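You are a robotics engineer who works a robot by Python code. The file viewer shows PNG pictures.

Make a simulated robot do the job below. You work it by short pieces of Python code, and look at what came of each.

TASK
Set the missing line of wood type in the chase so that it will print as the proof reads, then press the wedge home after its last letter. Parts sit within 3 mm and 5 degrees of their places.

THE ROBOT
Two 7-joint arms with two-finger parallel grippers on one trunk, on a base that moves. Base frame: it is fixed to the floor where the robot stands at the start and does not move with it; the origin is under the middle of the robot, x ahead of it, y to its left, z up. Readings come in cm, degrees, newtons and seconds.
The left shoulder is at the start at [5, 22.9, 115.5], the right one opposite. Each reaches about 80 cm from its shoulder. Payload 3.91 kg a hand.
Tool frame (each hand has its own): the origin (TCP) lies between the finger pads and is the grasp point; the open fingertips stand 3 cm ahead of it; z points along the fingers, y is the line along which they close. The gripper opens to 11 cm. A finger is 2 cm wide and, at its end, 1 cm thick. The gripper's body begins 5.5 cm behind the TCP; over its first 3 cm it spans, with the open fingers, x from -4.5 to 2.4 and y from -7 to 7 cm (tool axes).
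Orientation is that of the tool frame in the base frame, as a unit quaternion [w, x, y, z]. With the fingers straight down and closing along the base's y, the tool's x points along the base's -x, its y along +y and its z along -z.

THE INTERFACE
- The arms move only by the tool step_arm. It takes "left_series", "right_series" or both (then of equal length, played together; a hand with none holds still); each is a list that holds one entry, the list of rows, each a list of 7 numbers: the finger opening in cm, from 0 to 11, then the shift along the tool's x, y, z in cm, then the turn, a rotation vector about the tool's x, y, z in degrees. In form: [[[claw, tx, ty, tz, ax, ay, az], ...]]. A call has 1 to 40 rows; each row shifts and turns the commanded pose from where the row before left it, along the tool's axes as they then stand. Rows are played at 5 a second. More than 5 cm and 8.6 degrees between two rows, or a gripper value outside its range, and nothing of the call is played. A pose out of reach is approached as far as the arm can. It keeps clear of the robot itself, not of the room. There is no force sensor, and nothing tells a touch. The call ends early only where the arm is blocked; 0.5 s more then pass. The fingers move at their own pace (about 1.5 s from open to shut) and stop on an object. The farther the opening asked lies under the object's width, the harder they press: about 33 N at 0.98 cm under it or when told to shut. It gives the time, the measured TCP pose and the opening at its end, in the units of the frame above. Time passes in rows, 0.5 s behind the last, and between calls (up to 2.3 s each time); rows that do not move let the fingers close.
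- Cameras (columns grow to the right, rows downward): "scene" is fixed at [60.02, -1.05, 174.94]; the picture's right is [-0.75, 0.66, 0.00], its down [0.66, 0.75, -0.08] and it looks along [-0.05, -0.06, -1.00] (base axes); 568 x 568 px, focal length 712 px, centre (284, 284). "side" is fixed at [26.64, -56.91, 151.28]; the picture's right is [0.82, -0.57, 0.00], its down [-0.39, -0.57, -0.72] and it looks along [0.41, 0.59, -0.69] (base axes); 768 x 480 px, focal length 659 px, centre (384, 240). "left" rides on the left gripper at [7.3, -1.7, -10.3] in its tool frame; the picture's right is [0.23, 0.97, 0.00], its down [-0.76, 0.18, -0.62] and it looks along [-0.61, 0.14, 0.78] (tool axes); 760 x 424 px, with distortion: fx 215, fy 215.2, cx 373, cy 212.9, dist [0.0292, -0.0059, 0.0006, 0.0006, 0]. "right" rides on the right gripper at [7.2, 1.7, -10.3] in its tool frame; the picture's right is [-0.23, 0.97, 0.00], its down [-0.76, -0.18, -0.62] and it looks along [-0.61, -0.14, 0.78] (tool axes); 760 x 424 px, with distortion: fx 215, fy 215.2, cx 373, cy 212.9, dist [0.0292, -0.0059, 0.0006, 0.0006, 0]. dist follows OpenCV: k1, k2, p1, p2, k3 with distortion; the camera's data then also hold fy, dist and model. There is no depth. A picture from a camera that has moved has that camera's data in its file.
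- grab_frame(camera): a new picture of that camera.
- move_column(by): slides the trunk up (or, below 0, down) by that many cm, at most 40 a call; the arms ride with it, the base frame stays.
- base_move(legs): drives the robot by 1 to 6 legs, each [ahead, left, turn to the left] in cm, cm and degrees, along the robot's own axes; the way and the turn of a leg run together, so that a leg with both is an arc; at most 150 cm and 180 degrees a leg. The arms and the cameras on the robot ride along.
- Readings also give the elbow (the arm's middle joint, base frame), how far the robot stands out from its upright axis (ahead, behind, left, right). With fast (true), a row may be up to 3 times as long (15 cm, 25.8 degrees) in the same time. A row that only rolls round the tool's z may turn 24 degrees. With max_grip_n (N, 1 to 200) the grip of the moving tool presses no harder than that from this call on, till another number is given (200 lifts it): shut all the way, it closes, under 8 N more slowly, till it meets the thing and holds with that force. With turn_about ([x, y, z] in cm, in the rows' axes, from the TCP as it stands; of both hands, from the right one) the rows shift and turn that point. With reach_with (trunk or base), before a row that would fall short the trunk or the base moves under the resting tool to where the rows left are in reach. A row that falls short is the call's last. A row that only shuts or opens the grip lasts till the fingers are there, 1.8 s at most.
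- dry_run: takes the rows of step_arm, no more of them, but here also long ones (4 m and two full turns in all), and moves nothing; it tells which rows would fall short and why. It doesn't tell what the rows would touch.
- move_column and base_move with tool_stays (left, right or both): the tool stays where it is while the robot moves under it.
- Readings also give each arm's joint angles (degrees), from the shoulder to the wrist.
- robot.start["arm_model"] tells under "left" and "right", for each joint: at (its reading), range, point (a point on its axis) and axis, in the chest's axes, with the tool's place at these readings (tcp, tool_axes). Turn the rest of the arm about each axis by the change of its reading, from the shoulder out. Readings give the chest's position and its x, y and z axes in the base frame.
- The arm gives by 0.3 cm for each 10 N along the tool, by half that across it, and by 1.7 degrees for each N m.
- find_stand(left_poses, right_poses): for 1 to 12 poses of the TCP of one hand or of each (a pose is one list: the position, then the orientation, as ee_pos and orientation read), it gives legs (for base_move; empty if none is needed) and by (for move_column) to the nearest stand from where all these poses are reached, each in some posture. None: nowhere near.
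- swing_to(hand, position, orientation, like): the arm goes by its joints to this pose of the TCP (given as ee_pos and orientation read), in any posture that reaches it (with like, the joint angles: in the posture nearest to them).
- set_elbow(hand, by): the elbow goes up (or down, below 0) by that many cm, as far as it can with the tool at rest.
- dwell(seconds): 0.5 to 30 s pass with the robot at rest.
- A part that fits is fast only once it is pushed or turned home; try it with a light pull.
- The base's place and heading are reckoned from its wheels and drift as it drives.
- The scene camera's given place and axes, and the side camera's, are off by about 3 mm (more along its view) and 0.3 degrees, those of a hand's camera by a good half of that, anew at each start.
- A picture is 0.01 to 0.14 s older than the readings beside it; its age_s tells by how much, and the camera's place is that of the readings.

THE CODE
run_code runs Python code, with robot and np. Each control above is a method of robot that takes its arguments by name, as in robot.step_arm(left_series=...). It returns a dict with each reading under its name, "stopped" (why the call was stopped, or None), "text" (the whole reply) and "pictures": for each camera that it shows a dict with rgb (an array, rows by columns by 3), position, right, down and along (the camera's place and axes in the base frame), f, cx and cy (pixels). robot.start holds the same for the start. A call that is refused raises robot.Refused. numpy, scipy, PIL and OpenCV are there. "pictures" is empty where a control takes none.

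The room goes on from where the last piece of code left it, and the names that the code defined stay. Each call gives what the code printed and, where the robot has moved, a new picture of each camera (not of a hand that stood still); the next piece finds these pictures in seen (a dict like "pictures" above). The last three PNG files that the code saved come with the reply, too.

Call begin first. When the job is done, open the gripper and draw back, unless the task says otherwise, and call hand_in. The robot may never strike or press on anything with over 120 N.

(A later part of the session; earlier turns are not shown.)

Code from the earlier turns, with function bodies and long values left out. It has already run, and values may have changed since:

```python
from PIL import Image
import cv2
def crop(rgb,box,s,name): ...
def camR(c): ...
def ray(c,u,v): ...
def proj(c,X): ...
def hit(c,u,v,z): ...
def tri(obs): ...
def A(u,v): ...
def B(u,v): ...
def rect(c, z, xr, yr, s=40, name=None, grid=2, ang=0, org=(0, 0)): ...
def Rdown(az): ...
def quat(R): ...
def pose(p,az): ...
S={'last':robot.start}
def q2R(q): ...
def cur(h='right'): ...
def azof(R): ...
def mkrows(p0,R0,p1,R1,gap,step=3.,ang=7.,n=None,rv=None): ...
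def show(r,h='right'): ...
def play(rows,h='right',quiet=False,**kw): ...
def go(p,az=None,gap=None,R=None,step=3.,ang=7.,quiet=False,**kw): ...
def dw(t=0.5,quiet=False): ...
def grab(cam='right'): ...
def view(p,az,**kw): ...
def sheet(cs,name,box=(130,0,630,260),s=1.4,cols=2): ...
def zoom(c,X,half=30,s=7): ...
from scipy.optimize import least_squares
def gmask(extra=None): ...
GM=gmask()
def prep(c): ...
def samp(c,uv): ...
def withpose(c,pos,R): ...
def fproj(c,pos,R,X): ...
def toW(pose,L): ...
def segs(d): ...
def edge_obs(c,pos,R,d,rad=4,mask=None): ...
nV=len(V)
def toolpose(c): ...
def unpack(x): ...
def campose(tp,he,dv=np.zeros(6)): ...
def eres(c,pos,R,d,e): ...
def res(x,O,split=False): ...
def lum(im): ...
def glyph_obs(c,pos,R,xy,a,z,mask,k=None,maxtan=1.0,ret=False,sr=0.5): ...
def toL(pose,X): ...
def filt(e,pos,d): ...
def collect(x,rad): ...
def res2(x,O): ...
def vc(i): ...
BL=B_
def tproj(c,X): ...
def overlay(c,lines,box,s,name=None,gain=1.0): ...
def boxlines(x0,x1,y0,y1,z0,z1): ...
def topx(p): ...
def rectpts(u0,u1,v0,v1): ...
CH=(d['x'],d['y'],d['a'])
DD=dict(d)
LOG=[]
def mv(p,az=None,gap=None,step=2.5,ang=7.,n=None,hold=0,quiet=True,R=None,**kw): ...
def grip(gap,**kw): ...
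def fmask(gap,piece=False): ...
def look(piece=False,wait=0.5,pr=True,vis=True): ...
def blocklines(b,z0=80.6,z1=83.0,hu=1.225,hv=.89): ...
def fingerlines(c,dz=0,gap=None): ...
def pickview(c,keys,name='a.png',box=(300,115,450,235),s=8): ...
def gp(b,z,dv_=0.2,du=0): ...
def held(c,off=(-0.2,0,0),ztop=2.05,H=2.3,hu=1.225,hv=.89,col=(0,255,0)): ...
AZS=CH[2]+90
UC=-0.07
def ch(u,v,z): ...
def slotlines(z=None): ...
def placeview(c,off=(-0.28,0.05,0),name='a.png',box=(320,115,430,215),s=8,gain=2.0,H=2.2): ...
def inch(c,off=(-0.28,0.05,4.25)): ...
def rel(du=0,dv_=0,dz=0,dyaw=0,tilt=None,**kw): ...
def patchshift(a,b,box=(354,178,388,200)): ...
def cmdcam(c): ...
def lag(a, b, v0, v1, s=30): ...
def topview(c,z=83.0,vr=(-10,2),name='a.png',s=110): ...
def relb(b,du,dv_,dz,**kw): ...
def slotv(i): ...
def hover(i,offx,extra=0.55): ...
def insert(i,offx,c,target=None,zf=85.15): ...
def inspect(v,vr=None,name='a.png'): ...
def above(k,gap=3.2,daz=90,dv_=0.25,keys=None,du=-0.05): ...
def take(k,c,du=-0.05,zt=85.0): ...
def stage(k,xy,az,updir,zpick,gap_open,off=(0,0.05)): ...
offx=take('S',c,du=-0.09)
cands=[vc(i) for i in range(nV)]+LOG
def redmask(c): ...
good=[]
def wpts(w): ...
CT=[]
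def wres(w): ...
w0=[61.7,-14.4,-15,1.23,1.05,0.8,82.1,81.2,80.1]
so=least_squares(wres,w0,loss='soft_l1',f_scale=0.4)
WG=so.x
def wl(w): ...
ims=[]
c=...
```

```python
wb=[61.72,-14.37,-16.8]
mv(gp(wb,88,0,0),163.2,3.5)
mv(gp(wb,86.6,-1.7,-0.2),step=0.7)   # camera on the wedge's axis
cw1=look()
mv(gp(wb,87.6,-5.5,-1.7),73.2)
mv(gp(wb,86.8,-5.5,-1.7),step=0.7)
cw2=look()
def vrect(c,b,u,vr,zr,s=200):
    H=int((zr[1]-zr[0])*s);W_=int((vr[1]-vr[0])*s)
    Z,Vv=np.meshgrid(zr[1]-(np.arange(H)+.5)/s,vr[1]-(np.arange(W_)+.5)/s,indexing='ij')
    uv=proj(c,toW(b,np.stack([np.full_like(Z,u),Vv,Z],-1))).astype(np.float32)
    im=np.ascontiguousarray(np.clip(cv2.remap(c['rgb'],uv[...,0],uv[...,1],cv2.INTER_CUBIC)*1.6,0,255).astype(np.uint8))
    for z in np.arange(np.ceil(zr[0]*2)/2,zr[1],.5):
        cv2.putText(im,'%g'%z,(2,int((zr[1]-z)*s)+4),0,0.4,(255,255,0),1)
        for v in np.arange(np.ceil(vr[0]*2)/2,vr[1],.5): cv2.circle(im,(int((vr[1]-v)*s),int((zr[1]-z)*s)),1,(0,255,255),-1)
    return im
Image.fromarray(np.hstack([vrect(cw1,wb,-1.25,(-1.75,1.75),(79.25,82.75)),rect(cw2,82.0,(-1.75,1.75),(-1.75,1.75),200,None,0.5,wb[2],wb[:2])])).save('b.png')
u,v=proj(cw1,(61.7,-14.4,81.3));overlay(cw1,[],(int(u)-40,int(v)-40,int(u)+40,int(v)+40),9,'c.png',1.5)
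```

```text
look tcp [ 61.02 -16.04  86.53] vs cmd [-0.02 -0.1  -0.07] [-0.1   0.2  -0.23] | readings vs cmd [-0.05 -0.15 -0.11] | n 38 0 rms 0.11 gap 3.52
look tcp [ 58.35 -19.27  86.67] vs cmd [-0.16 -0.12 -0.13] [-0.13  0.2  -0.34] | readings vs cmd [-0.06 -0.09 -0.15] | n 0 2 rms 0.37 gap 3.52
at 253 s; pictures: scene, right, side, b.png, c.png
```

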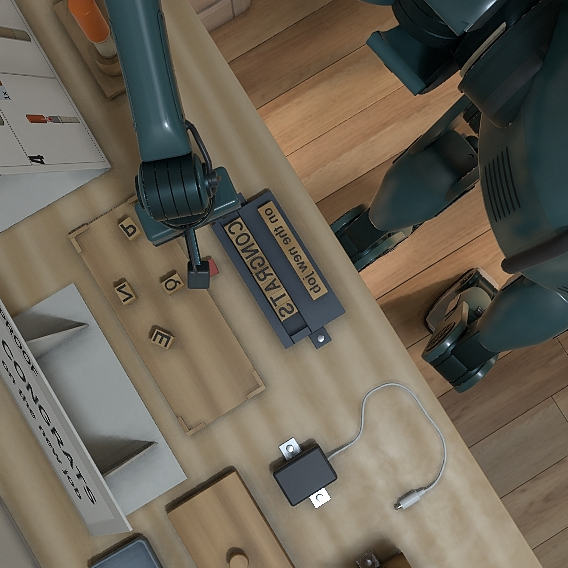

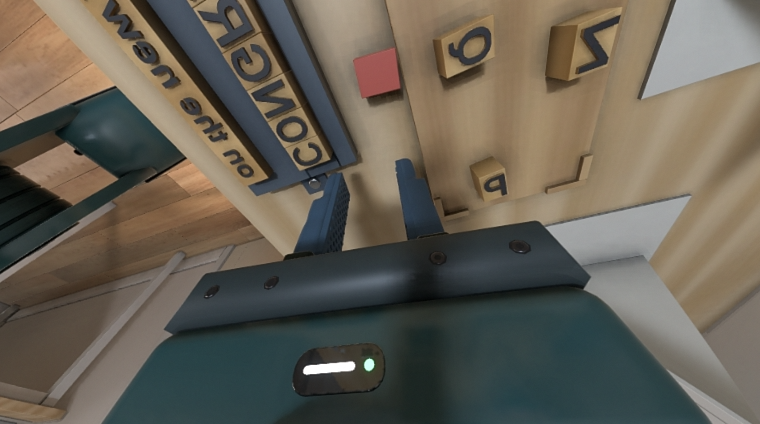

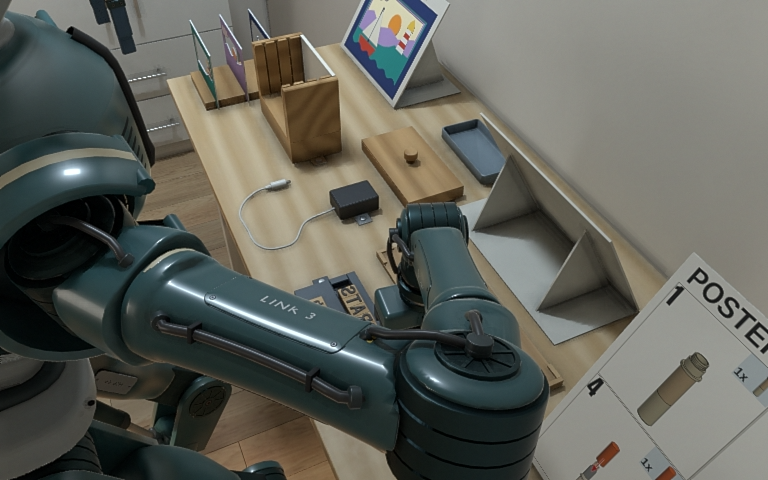

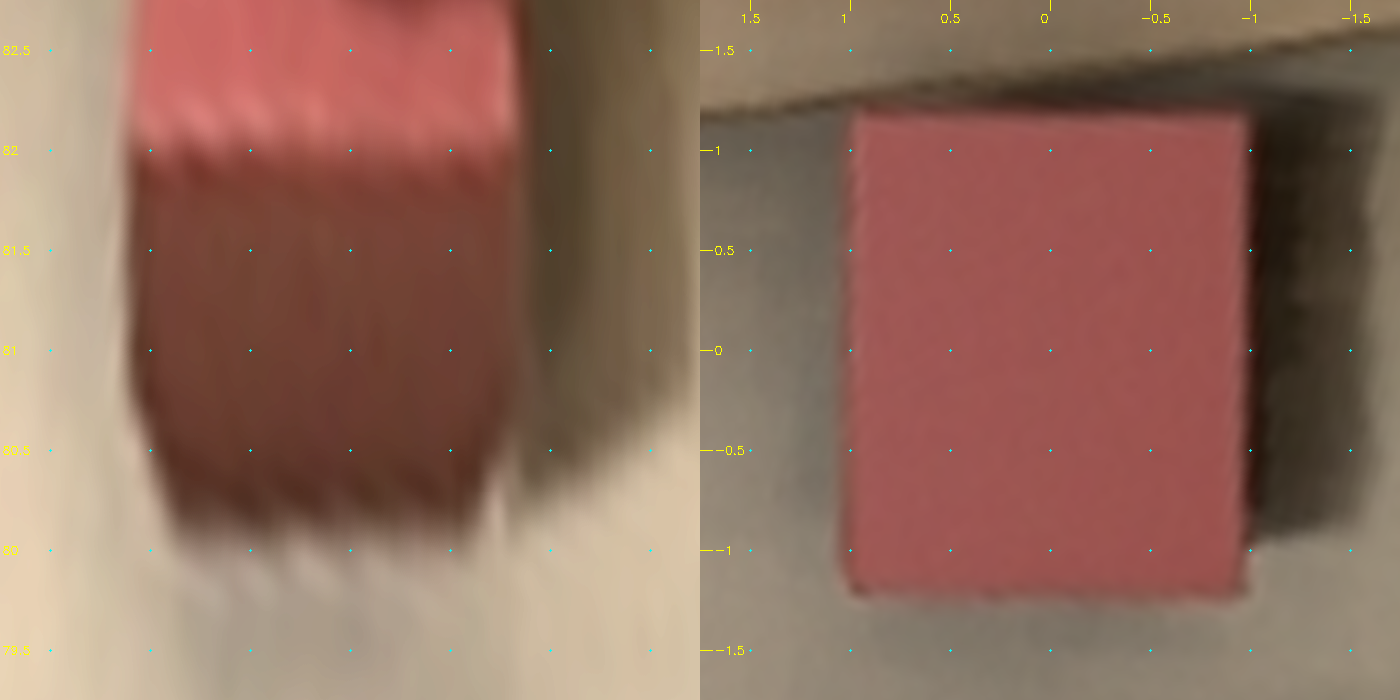

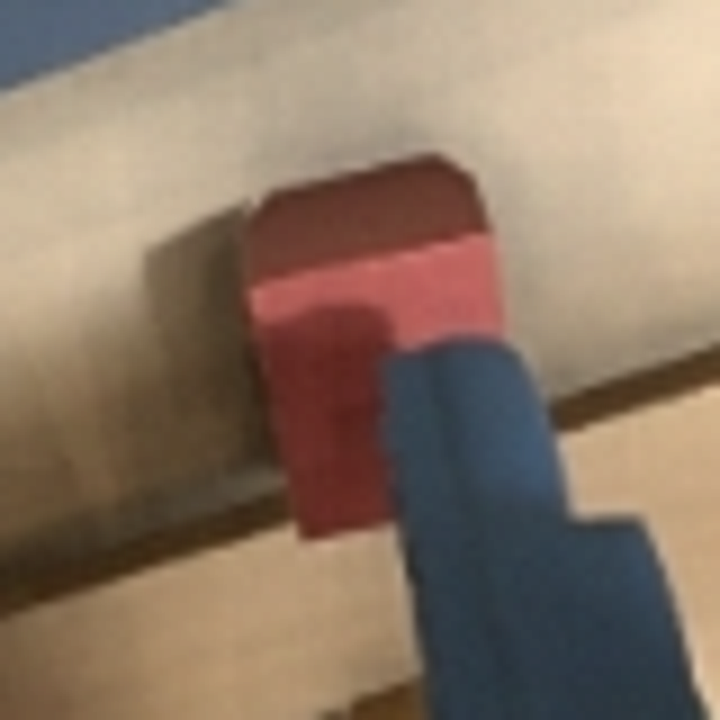

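```python
wb=[61.72,-14.33,-17.2]; BL['W']=wb
mv(gp(wb,87,0.3,0.05),wb[2]+90,3.4)
mv(gp(wb,85.4,0.3,0.05),step=0.5,hold=1)
c=look();print(toL(wb,c['tp']))
WG2=[wb[0],wb[1],wb[2],1.225,1.0,0.75,82.0,80.8,80.1]
overlay(c,[(proj(c,l),(0,255,0)) for l in wl(WG2)]+[(proj(c,l),(255,255,0)) for l in fingerlines(c,c['tp'][2]-85)],(300,115,450,235),8,'a.png',1.4)
```

```text
look tcp [ 61.76 -14.1   85.32] vs cmd [-0.09 -0.05 -0.08] [-0.27  0.17 -0.26] | readings vs cmd [ 0.04 -0.09 -0.03] | n 3 1 rms 0.16 gap 3.41
[-0.03  0.23 85.32]
at 255 s; pictures: scene, right, side, a.png
```

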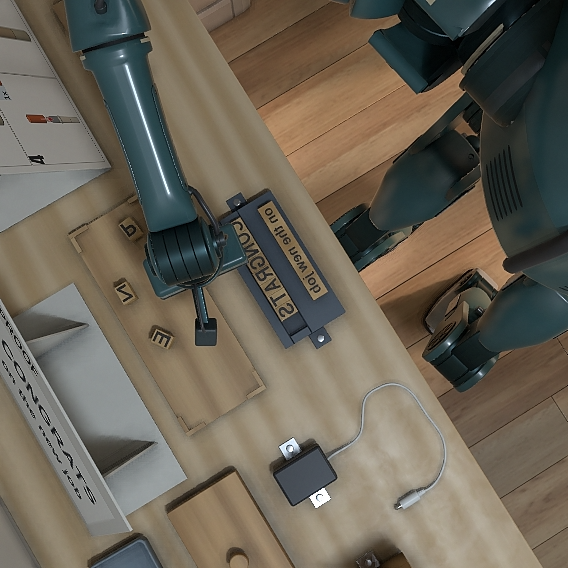

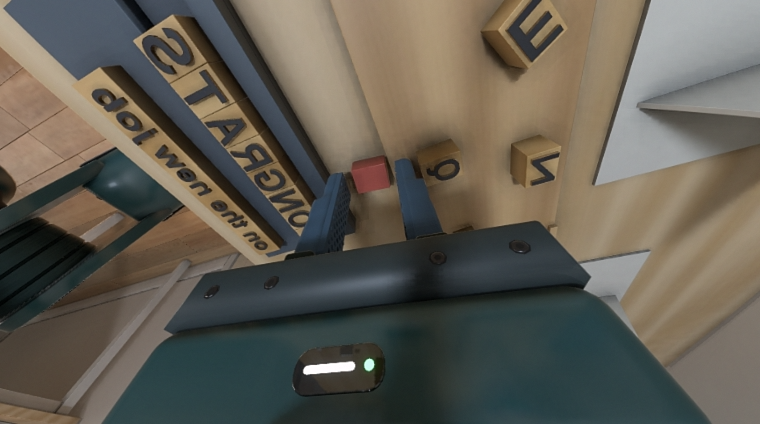

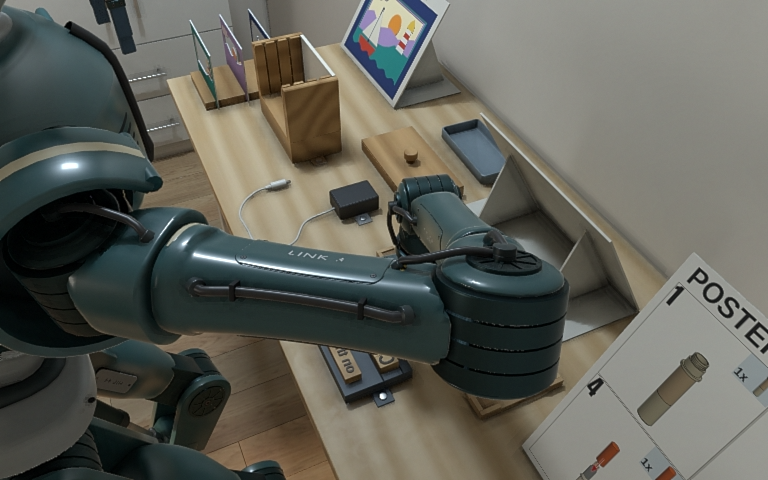

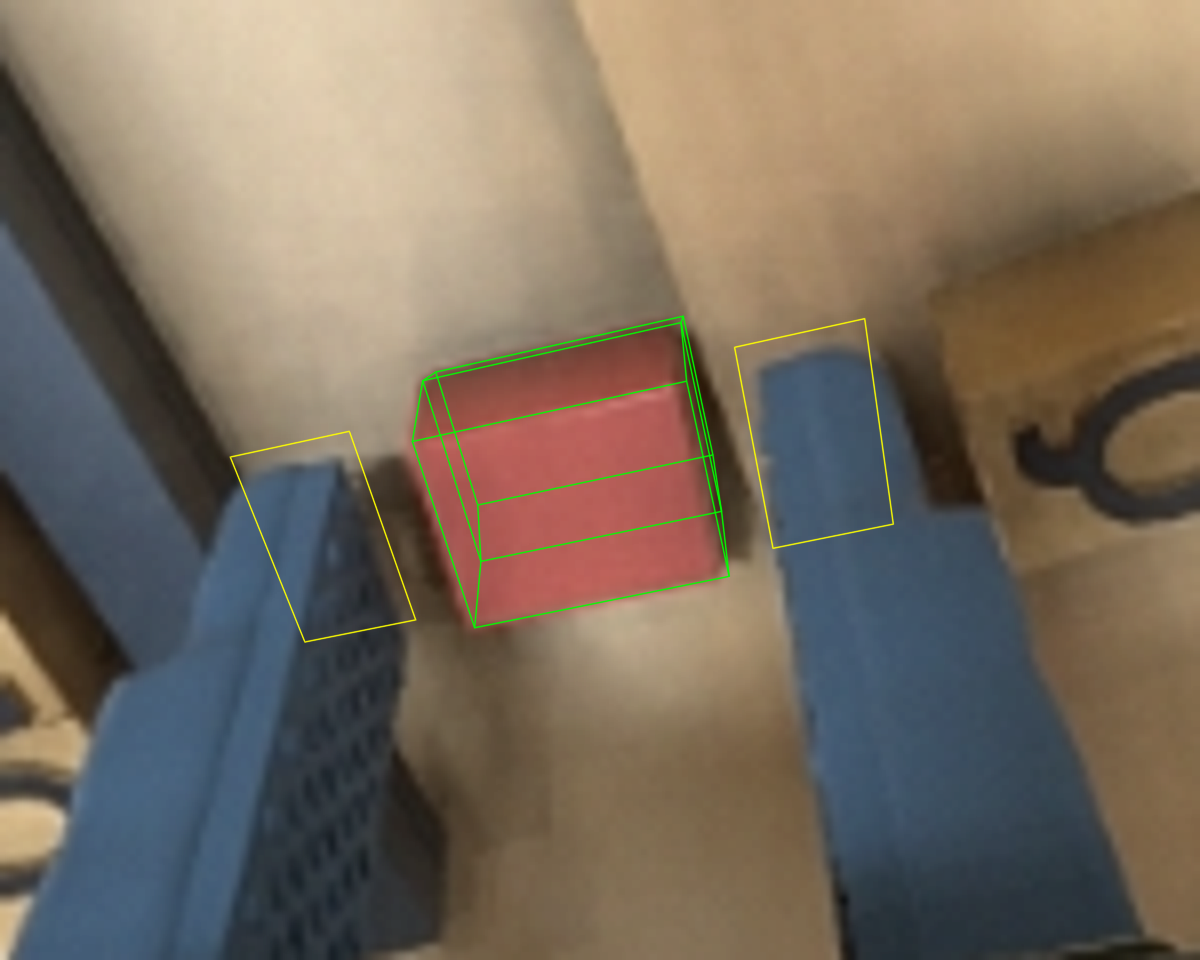

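```python
grip(3.05)
relb(wb,-0.06,0,84.25-c['tp'][2],step=0.35,hold=1)
grip(0,max_grip_n=15)
c0=look(True); print(toL(wb,c0['tp']))
relb(wb,0,0,4.2,step=1.1)
woff=-0.28
VW=7.22
mv(ch(UC-.03,VW-woff,88.4),AZS)
mv(ch(UC-.03,VW-woff,87.5),step=0.5,hold=1)
c=look(True)
def wheld(c,ox,zt=2.25):
    X=np.array([(ox+t*h,0.05+s*1.225,z) for s in(-1,1) for t in(-1,1) for h,z in((1.0,zt),(1.0,zt+1.2),(.75,zt+1.9))]).reshape(4,3,3);o=[0,1,3,2,0]
    return [(tproj(c,X[o,i]),(0,255,0)) for i in range(3)]
def wview(c,ox,name='a.png',box=(320,115,430,215),s=8):
    ls=[(proj(c,l),(255,255,0)) for l in slotlines()]+wheld(c,ox)+[(proj(c,l),(0,255,255)) for l in blocklines((*ch(UC,5.23,0)[:2],CH[2]),80.87,83.05,1.25,.9)[1:2]]
    Image.fromarray(np.hstack([overlay(c,[],box,s,None,1.7),overlay(c,ls,box,s,None,1.7)])).save(name)
inch(c,(woff,.05,4.15));wview(c,woff)
```

```text
gap 3.02
gap 2.37
look tcp [ 61.73 -14.13  84.27] vs cmd [-0.07 -0.09 -0.06] [-0.23  0.12 -0.29] | readings vs cmd [-0.06 -0.09 -0.08] | n 3 1 rms 0.06 gap 2.37
[-0.05  0.2  84.27]
look tcp [57.83 -1.26 87.47] vs cmd [ 0.01 -0.09 -0.03] [-0.08  0.24 -0.16] | readings vs cmd [-0.04 -0.13 -0.05] | n 1 0 rms 0.46 gap 2.37
piece foot in chase: u -0.04 (want -0.07) v 7.12 z 83.32 yaw -0.16 tilt [-0.23 -0.12]
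at 262 s; pictures: scene, right, side, a.png
```

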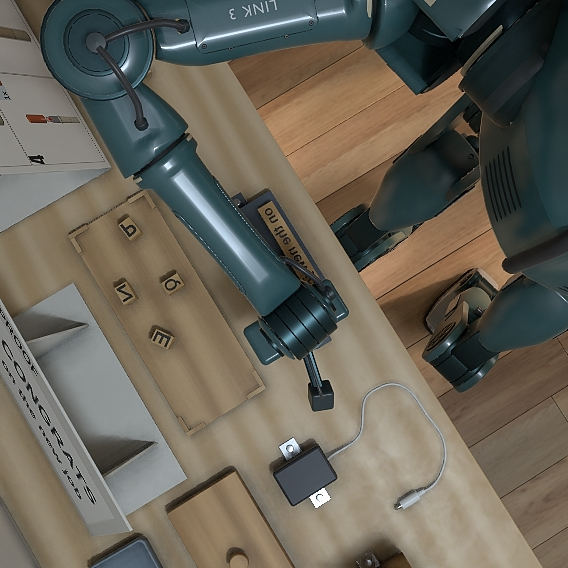

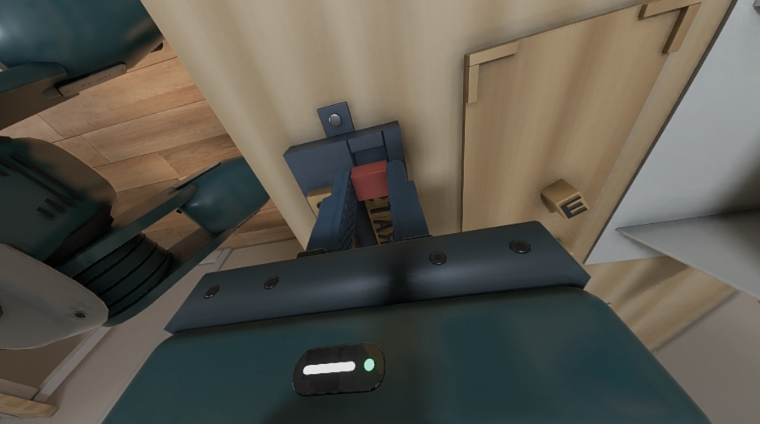

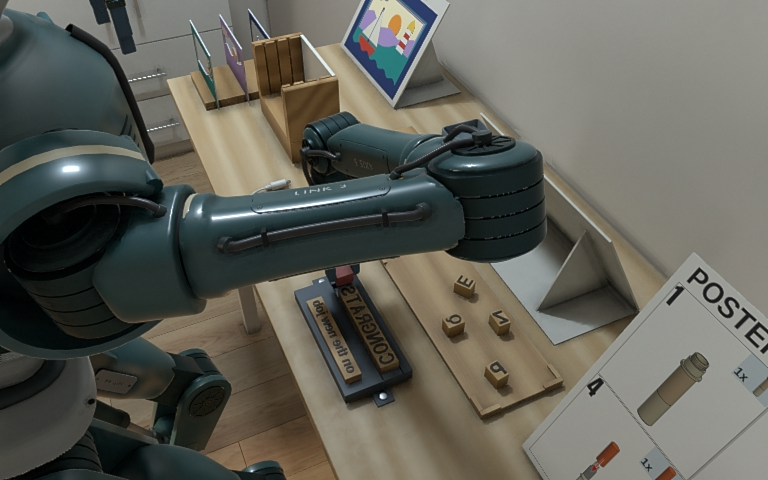

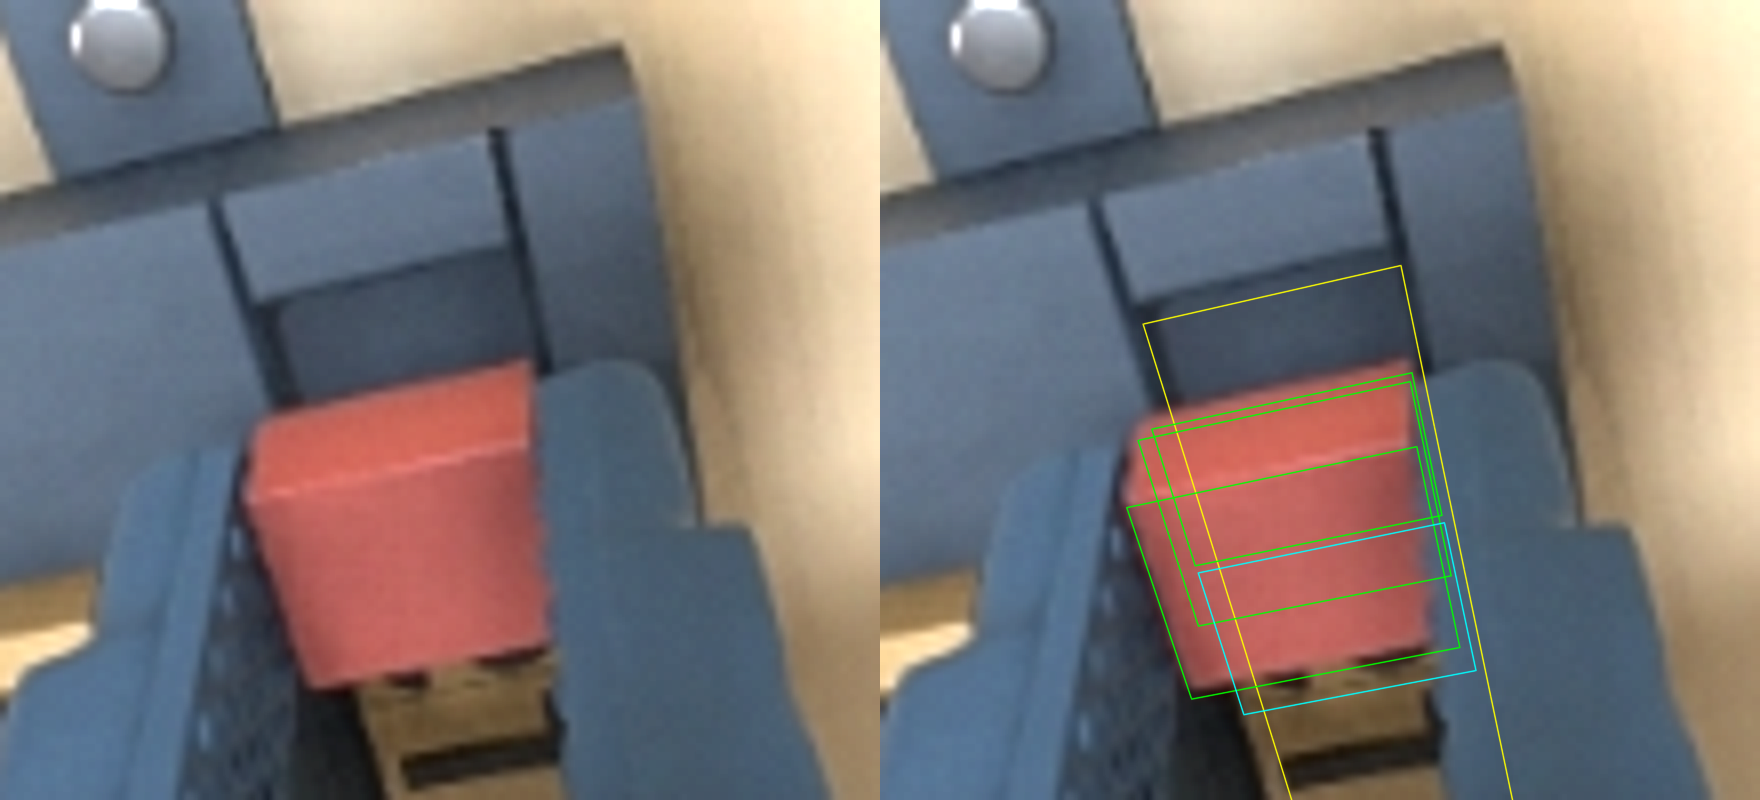

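```python
woff=-0.2;ref=c
rel(-0.02,0.0,-1.35,step=0.25)
c1=look(True);inch(c1,(woff,.05,4.15));print(patchshift(ref,c1,(350,165,390,200)))
rel(0,0,-0.6,step=0.2)
c2=look(True);inch(c2,(woff,.05,4.15));print(patchshift(ref,c2,(350,165,390,200)))
wview(c1,woff,'b.png');wview(c2,woff)
```

```text
look tcp [57.8  -1.23 86.11] vs cmd [ 0.   -0.07 -0.04] [-0.14  0.26 -0.15] | readings vs cmd [ 0.   -0.11 -0.06] | n 0 0 rms 0.00 gap 2.37
piece foot in chase: u -0.08 (want -0.07) v 7.21 z 81.96 yaw -0.15 tilt [-0.23 -0.18]
[0.16 0.12 0.78]
look tcp [57.79 -1.2  85.53] vs cmd [-0.01 -0.04 -0.02] [-0.15  0.26 -0.15] | readings vs cmd [-0.02 -0.06 -0.03] | n 0 0 rms 0.00 gap 2.37
piece foot in chase: u -0.09 (want -0.07) v 7.24 z 81.38 yaw -0.15 tilt [-0.23 -0.19]
[0.96 3.06 0.7 ]
at 266 s; pictures: scene, right, side, b.png, a.png
```

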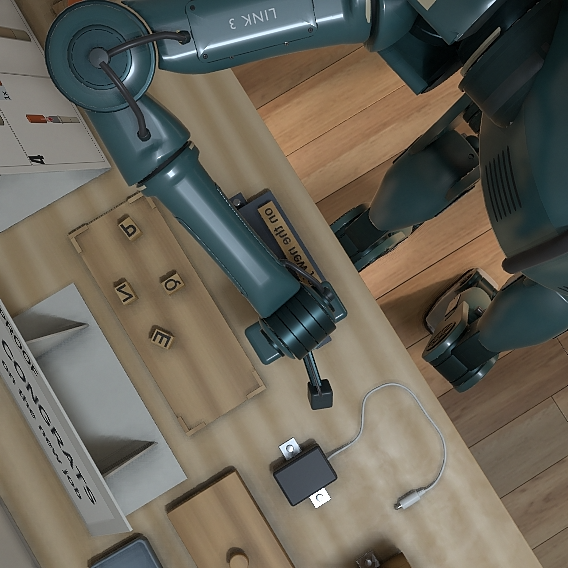

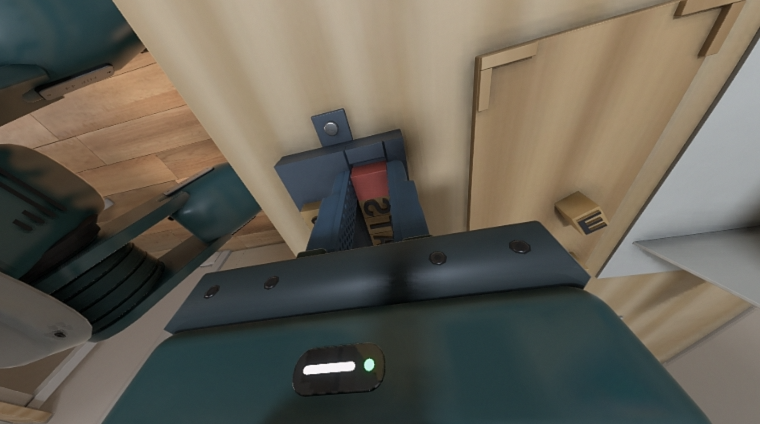

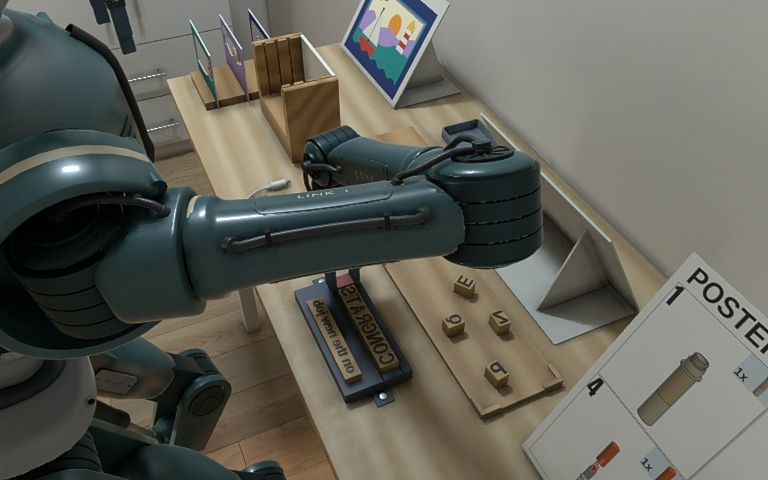

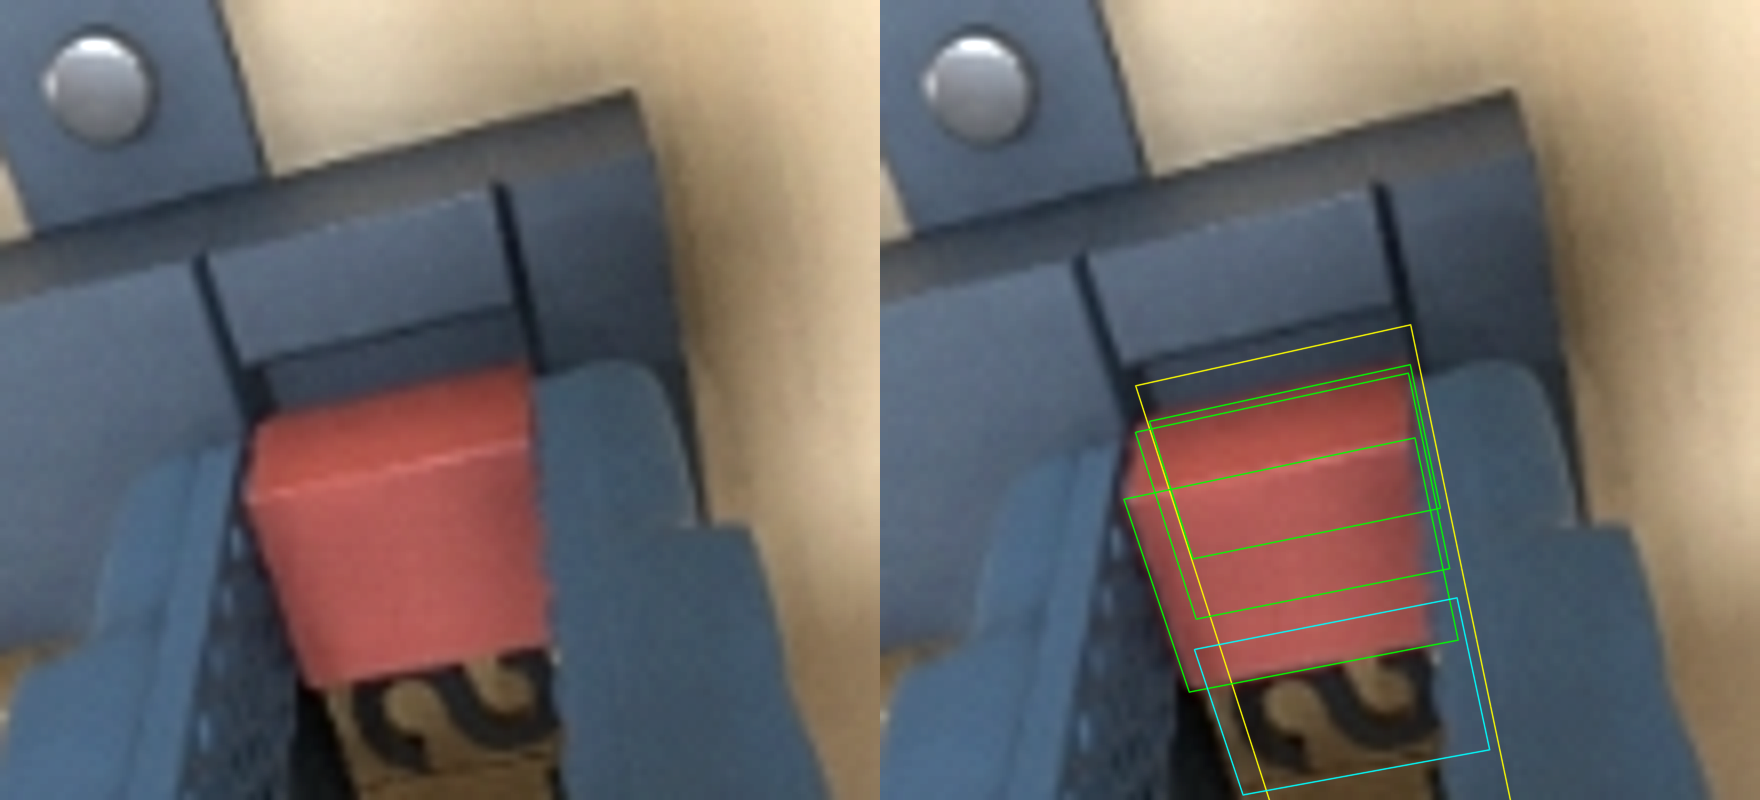

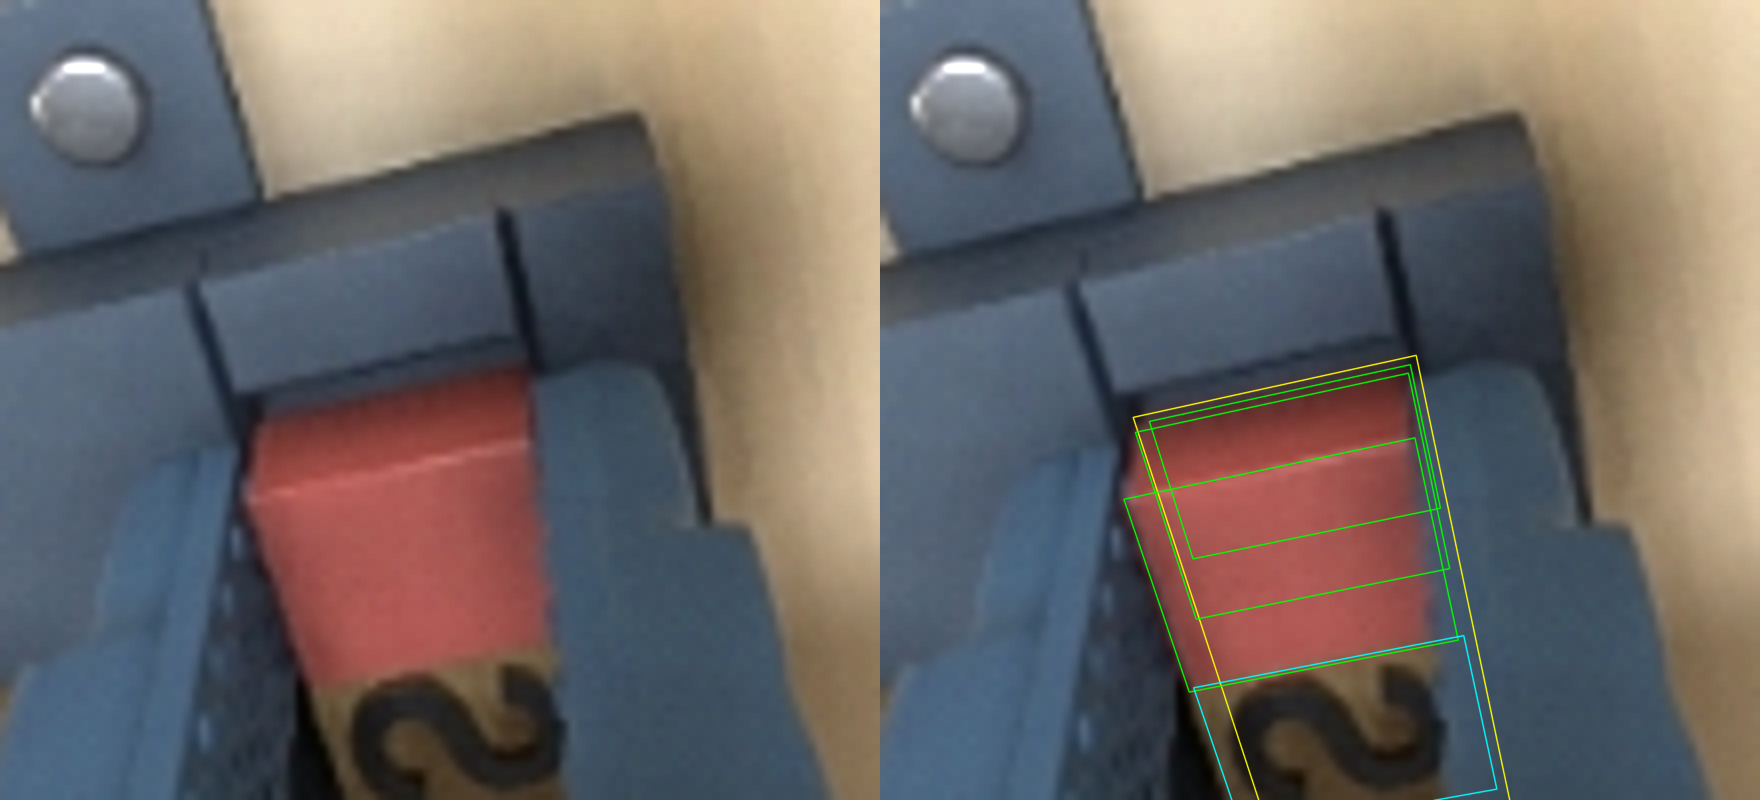

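```python
ref=c2
for dz in(-0.25,-0.2,-0.15):
    rel(0,0,dz,n=2)
    c=look(True);inch(c,(woff,.05,4.15));print('wedge',patchshift(ref,c,(353,168,384,186)),'screw',hit(c,*proj(c,ch(-2,10.5,80.8)),80.8).round(2))
wview(c,woff)
```

```text
look tcp [57.87 -1.23 85.26] vs cmd [ 0.06 -0.07 -0.04] [-0.09  0.2  -0.1 ] | readings vs cmd [ 0.09 -0.11 -0.06] | n 0 0 rms 0.00 gap 2.37
piece foot in chase: u -0.01 (want -0.07) v 7.23 z 81.11 yaw -0.10 tilt [-0.18 -0.12]
wedge [0.22 0.03 0.98] screw [56.45  2.11 80.8 ]
look tcp [57.86 -1.27 85.04] vs cmd [ 0.06 -0.11 -0.06] [-0.09  0.15 -0.14] | readings vs cmd [ 0.09 -0.17 -0.09] | n 0 0 rms 0.00 gap 2.37
piece foot in chase: u -0.00 (want -0.07) v 7.19 z 80.89 yaw -0.14 tilt [-0.13 -0.12]
wedge [0.33 0.13 0.96] screw [56.45  2.11 80.8 ]
look tcp [57.81 -1.17 85.03] vs cmd [ 0.   -0.01  0.08] [-0.1   0.16 -0.13] | readings vs cmd [ 0.01 -0.01  0.12] | n 1 0 rms 0.01 gap 2.37
piece foot in chase: u -0.07 (want -0.07) v 7.28 z 80.88 yaw -0.13 tilt [-0.14 -0.12]
wedge [0.4  0.12 0.97] screw [56.45  2.11 80.8 ]
at 269 s; pictures: scene, right, side, a.png
```

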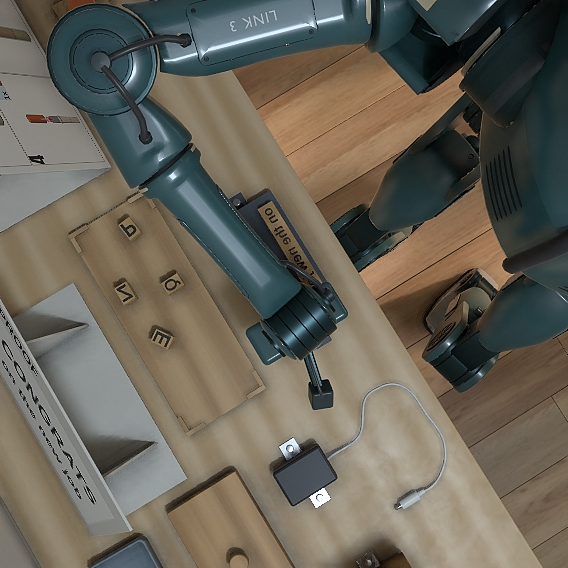

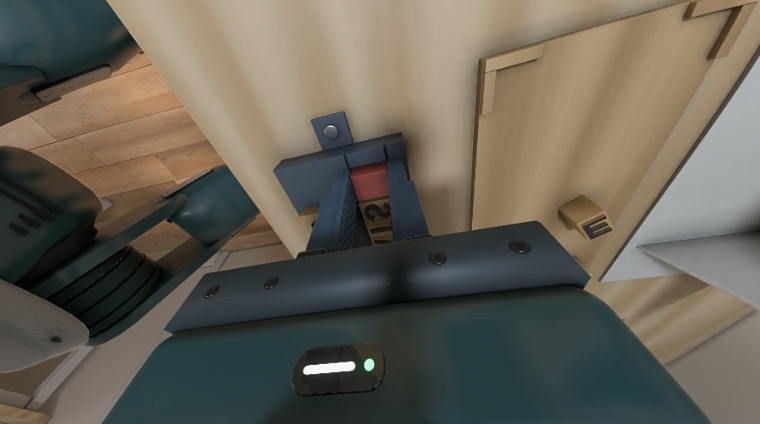

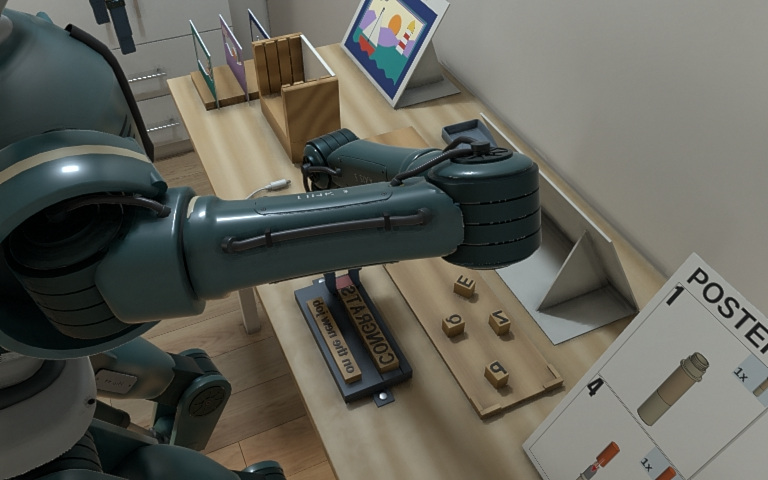

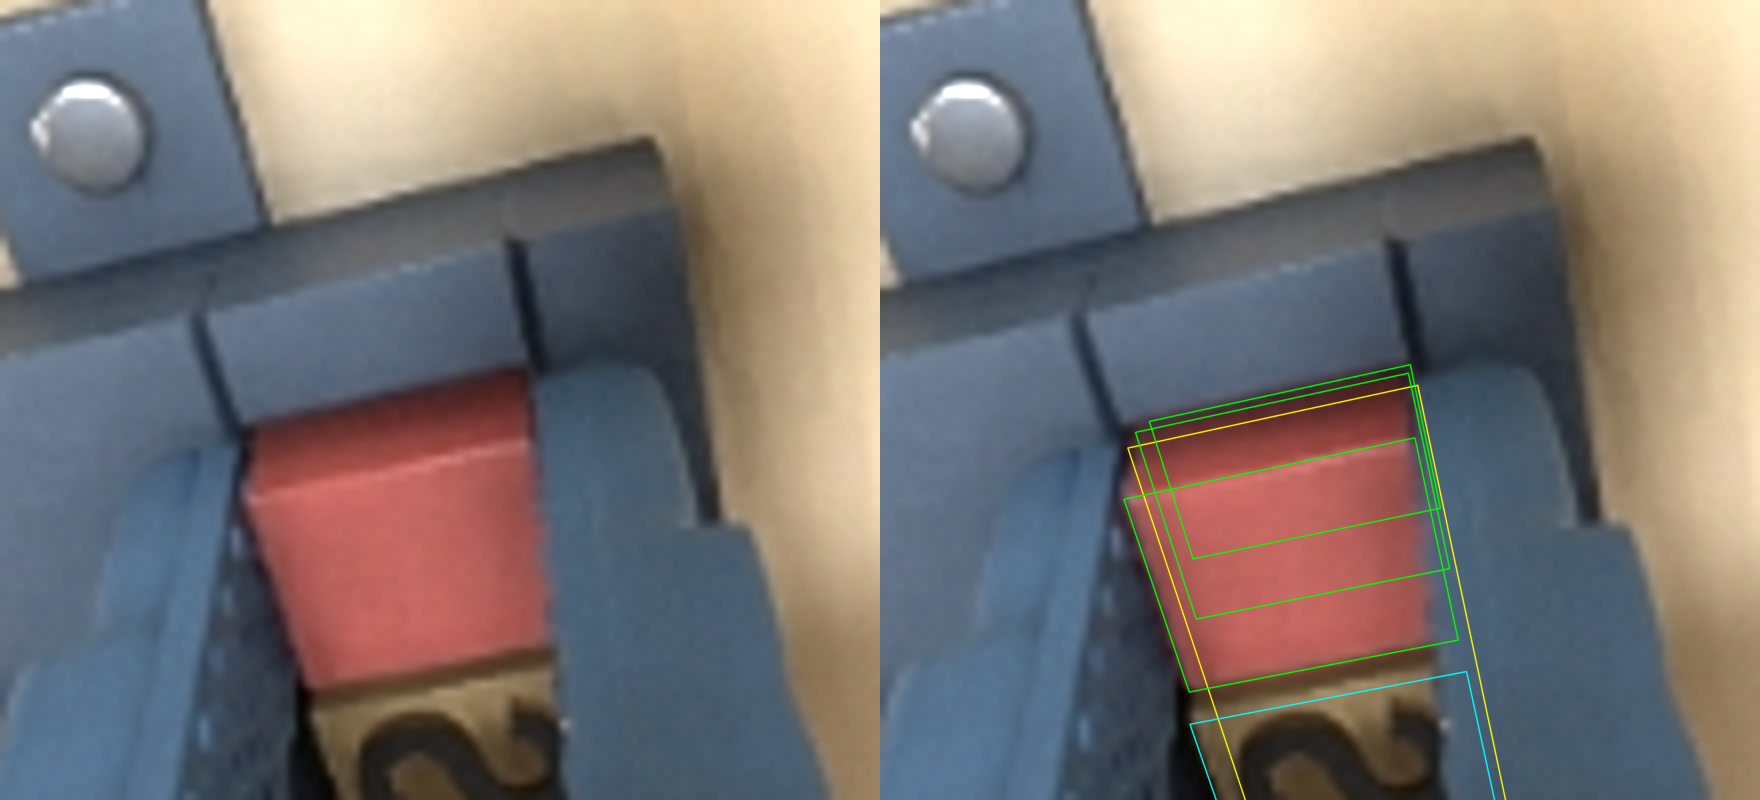

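```python
rel(0,0,0.05,n=1)
grip(3.05)
rel(dz=2.4,step=0.6)
REFP=ch(UC-0.05,11.5,87.0)
mv(REFP,AZS,0)
grip(0,max_grip_n=30)
cA=look()
mv(ch(UC-.03,7.45,87.0))
mv(ch(UC-.03,7.45,86.25),step=0.4,hold=1)
c=look();print(toL(CH,c['tp']))
WG3=[*ch(UC,7.24,0)[:2],CH[2],1.225,1.0,0.75,82.78,81.6,80.88]
Image.fromarray(np.hstack([overlay(cA,[(proj(cA,l),(0,255,0)) for l in wl(WG3)[:1]],(320,150,430,250),8,None,1.7),
 overlay(c,[(proj(c,l),(0,255,0)) for l in wl(WG3)[:1]]+[(proj(c,l),(255,255,0)) for l in fingerlines(c,c['tp'][2]-85.78,0.01)],(320,115,430,215),8,None,1.7)])).save('a.png')
```

```text
gap 3.07
gap 0.0
look tcp [58.49  2.74 86.97] vs cmd [ 0.02 -0.05 -0.03] [ 0.05  0.1  -0.14] | readings vs cmd [ 0.03 -0.07 -0.05] | n 0 0 rms 0.00 gap 0.0
look tcp [57.8  -1.31 86.26] vs cmd [-0.01 -0.09  0.01] [ 0.04  0.08 -0.16] | readings vs cmd [-0.06 -0.13  0.02] | n 4 0 rms 0.08 gap 0.0
[-0.1   7.36 86.26]
at 276 s; pictures: scene, right, side, a.png
```

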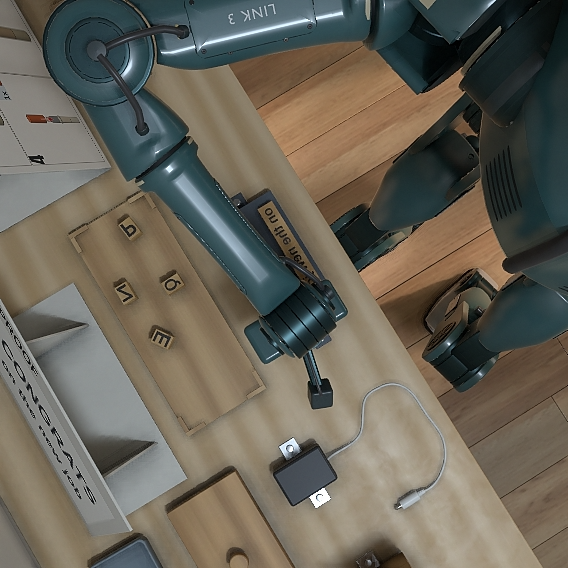

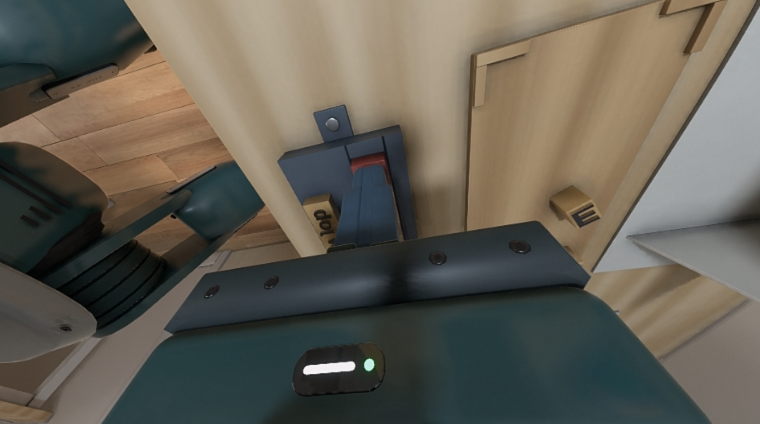

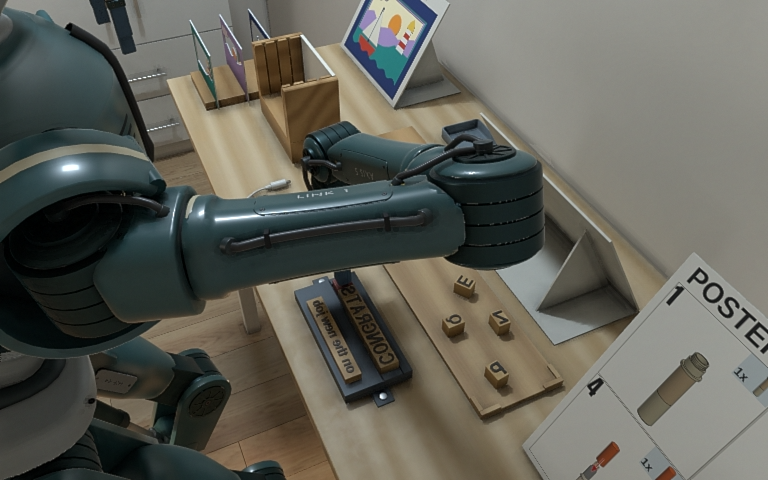

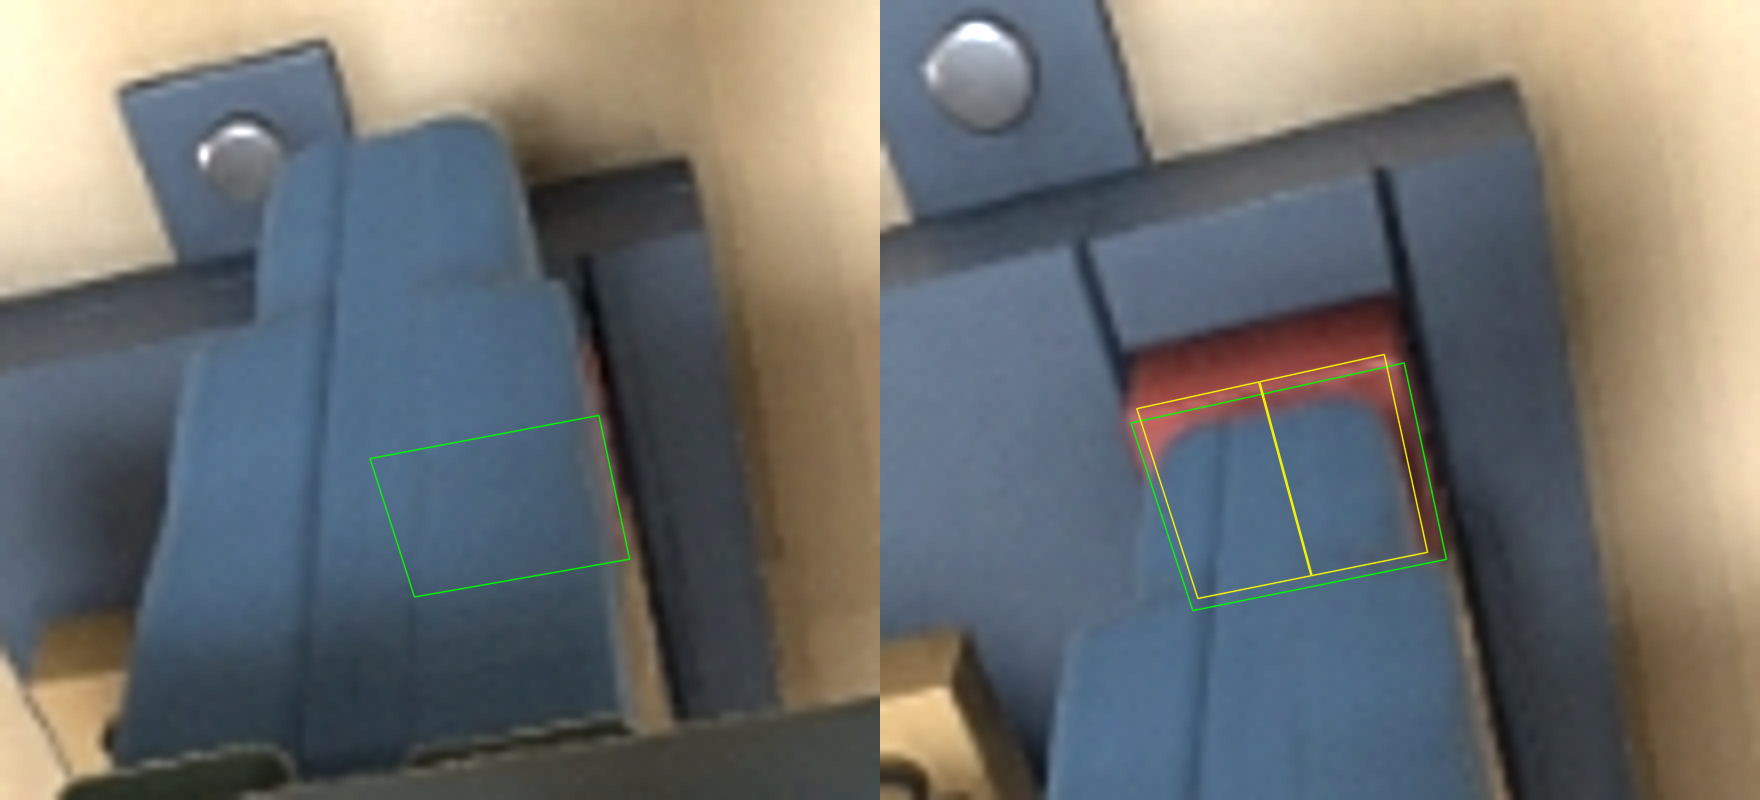

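```python
cB=c
rel(0,0.07,-0.25,n=2)
def track(a,b,box,r=8):
    A_=a['rgb'][...,1].astype(np.float32);B2=b['rgb'][...,1].astype(np.float32)
    t=A_[box[1]:box[3],box[0]:box[2]];im=B2[box[1]-r:box[3]+r,box[0]-r:box[2]+r]
    m=cv2.matchTemplate(im,t,cv2.TM_CCOEFF_NORMED);r_,c_=np.unravel_index(m.argmax(),m.shape)
    if r_ in(0,2*r) or c_ in (0,2*r): return (c_-r,r_-r,float(m.max()))
    pk=lambda a,b,c:0.5*(a-c)/(a-2*b+c)
    return np.round([c_-r+pk(*m[r_,c_-1:c_+2]),r_-r+pk(*m[r_-1:r_+2,c_]),m.max()],2)
r0=look(pr=False);PR=[r0]
for i in range(5):
    rel(0,0,-0.25,n=2)
    c=look(pr=False,vis=False);PR.append(c)
    print('cmd z %.2f read z %.2f'%(S['cmd'][0][2],toolpose(c)[0][2]),'screw',track(r0,c,(315,110,352,140)),'E',track(r0,c,(565,200,603,230),16))
Image.fromarray(np.hstack([overlay(k,[],(335,130,410,200),7,None,1.7) for k in (PR[1],PR[3],PR[5])])).save('a.png')
```

```text
cmd z 85.75 read z 85.82 screw [-0.24  0.7   0.93] E [0.98 0.86 0.98]
cmd z 85.50 read z 85.78 screw [-0.28  0.79  0.94] E [0.76 0.74 0.97]
cmd z 85.25 read z 85.74 screw [-0.26  0.87  0.95] E [0.58 0.72 0.96]
cmd z 85.00 read z 85.70 screw [-0.32  0.97  0.96] E [0.34 0.91 0.97]
cmd z 84.75 read z 85.66 screw [-0.4   1.1   0.95] E [0.06 0.81 0.97]
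at 282 s; pictures: scene, right, side, a.png
```

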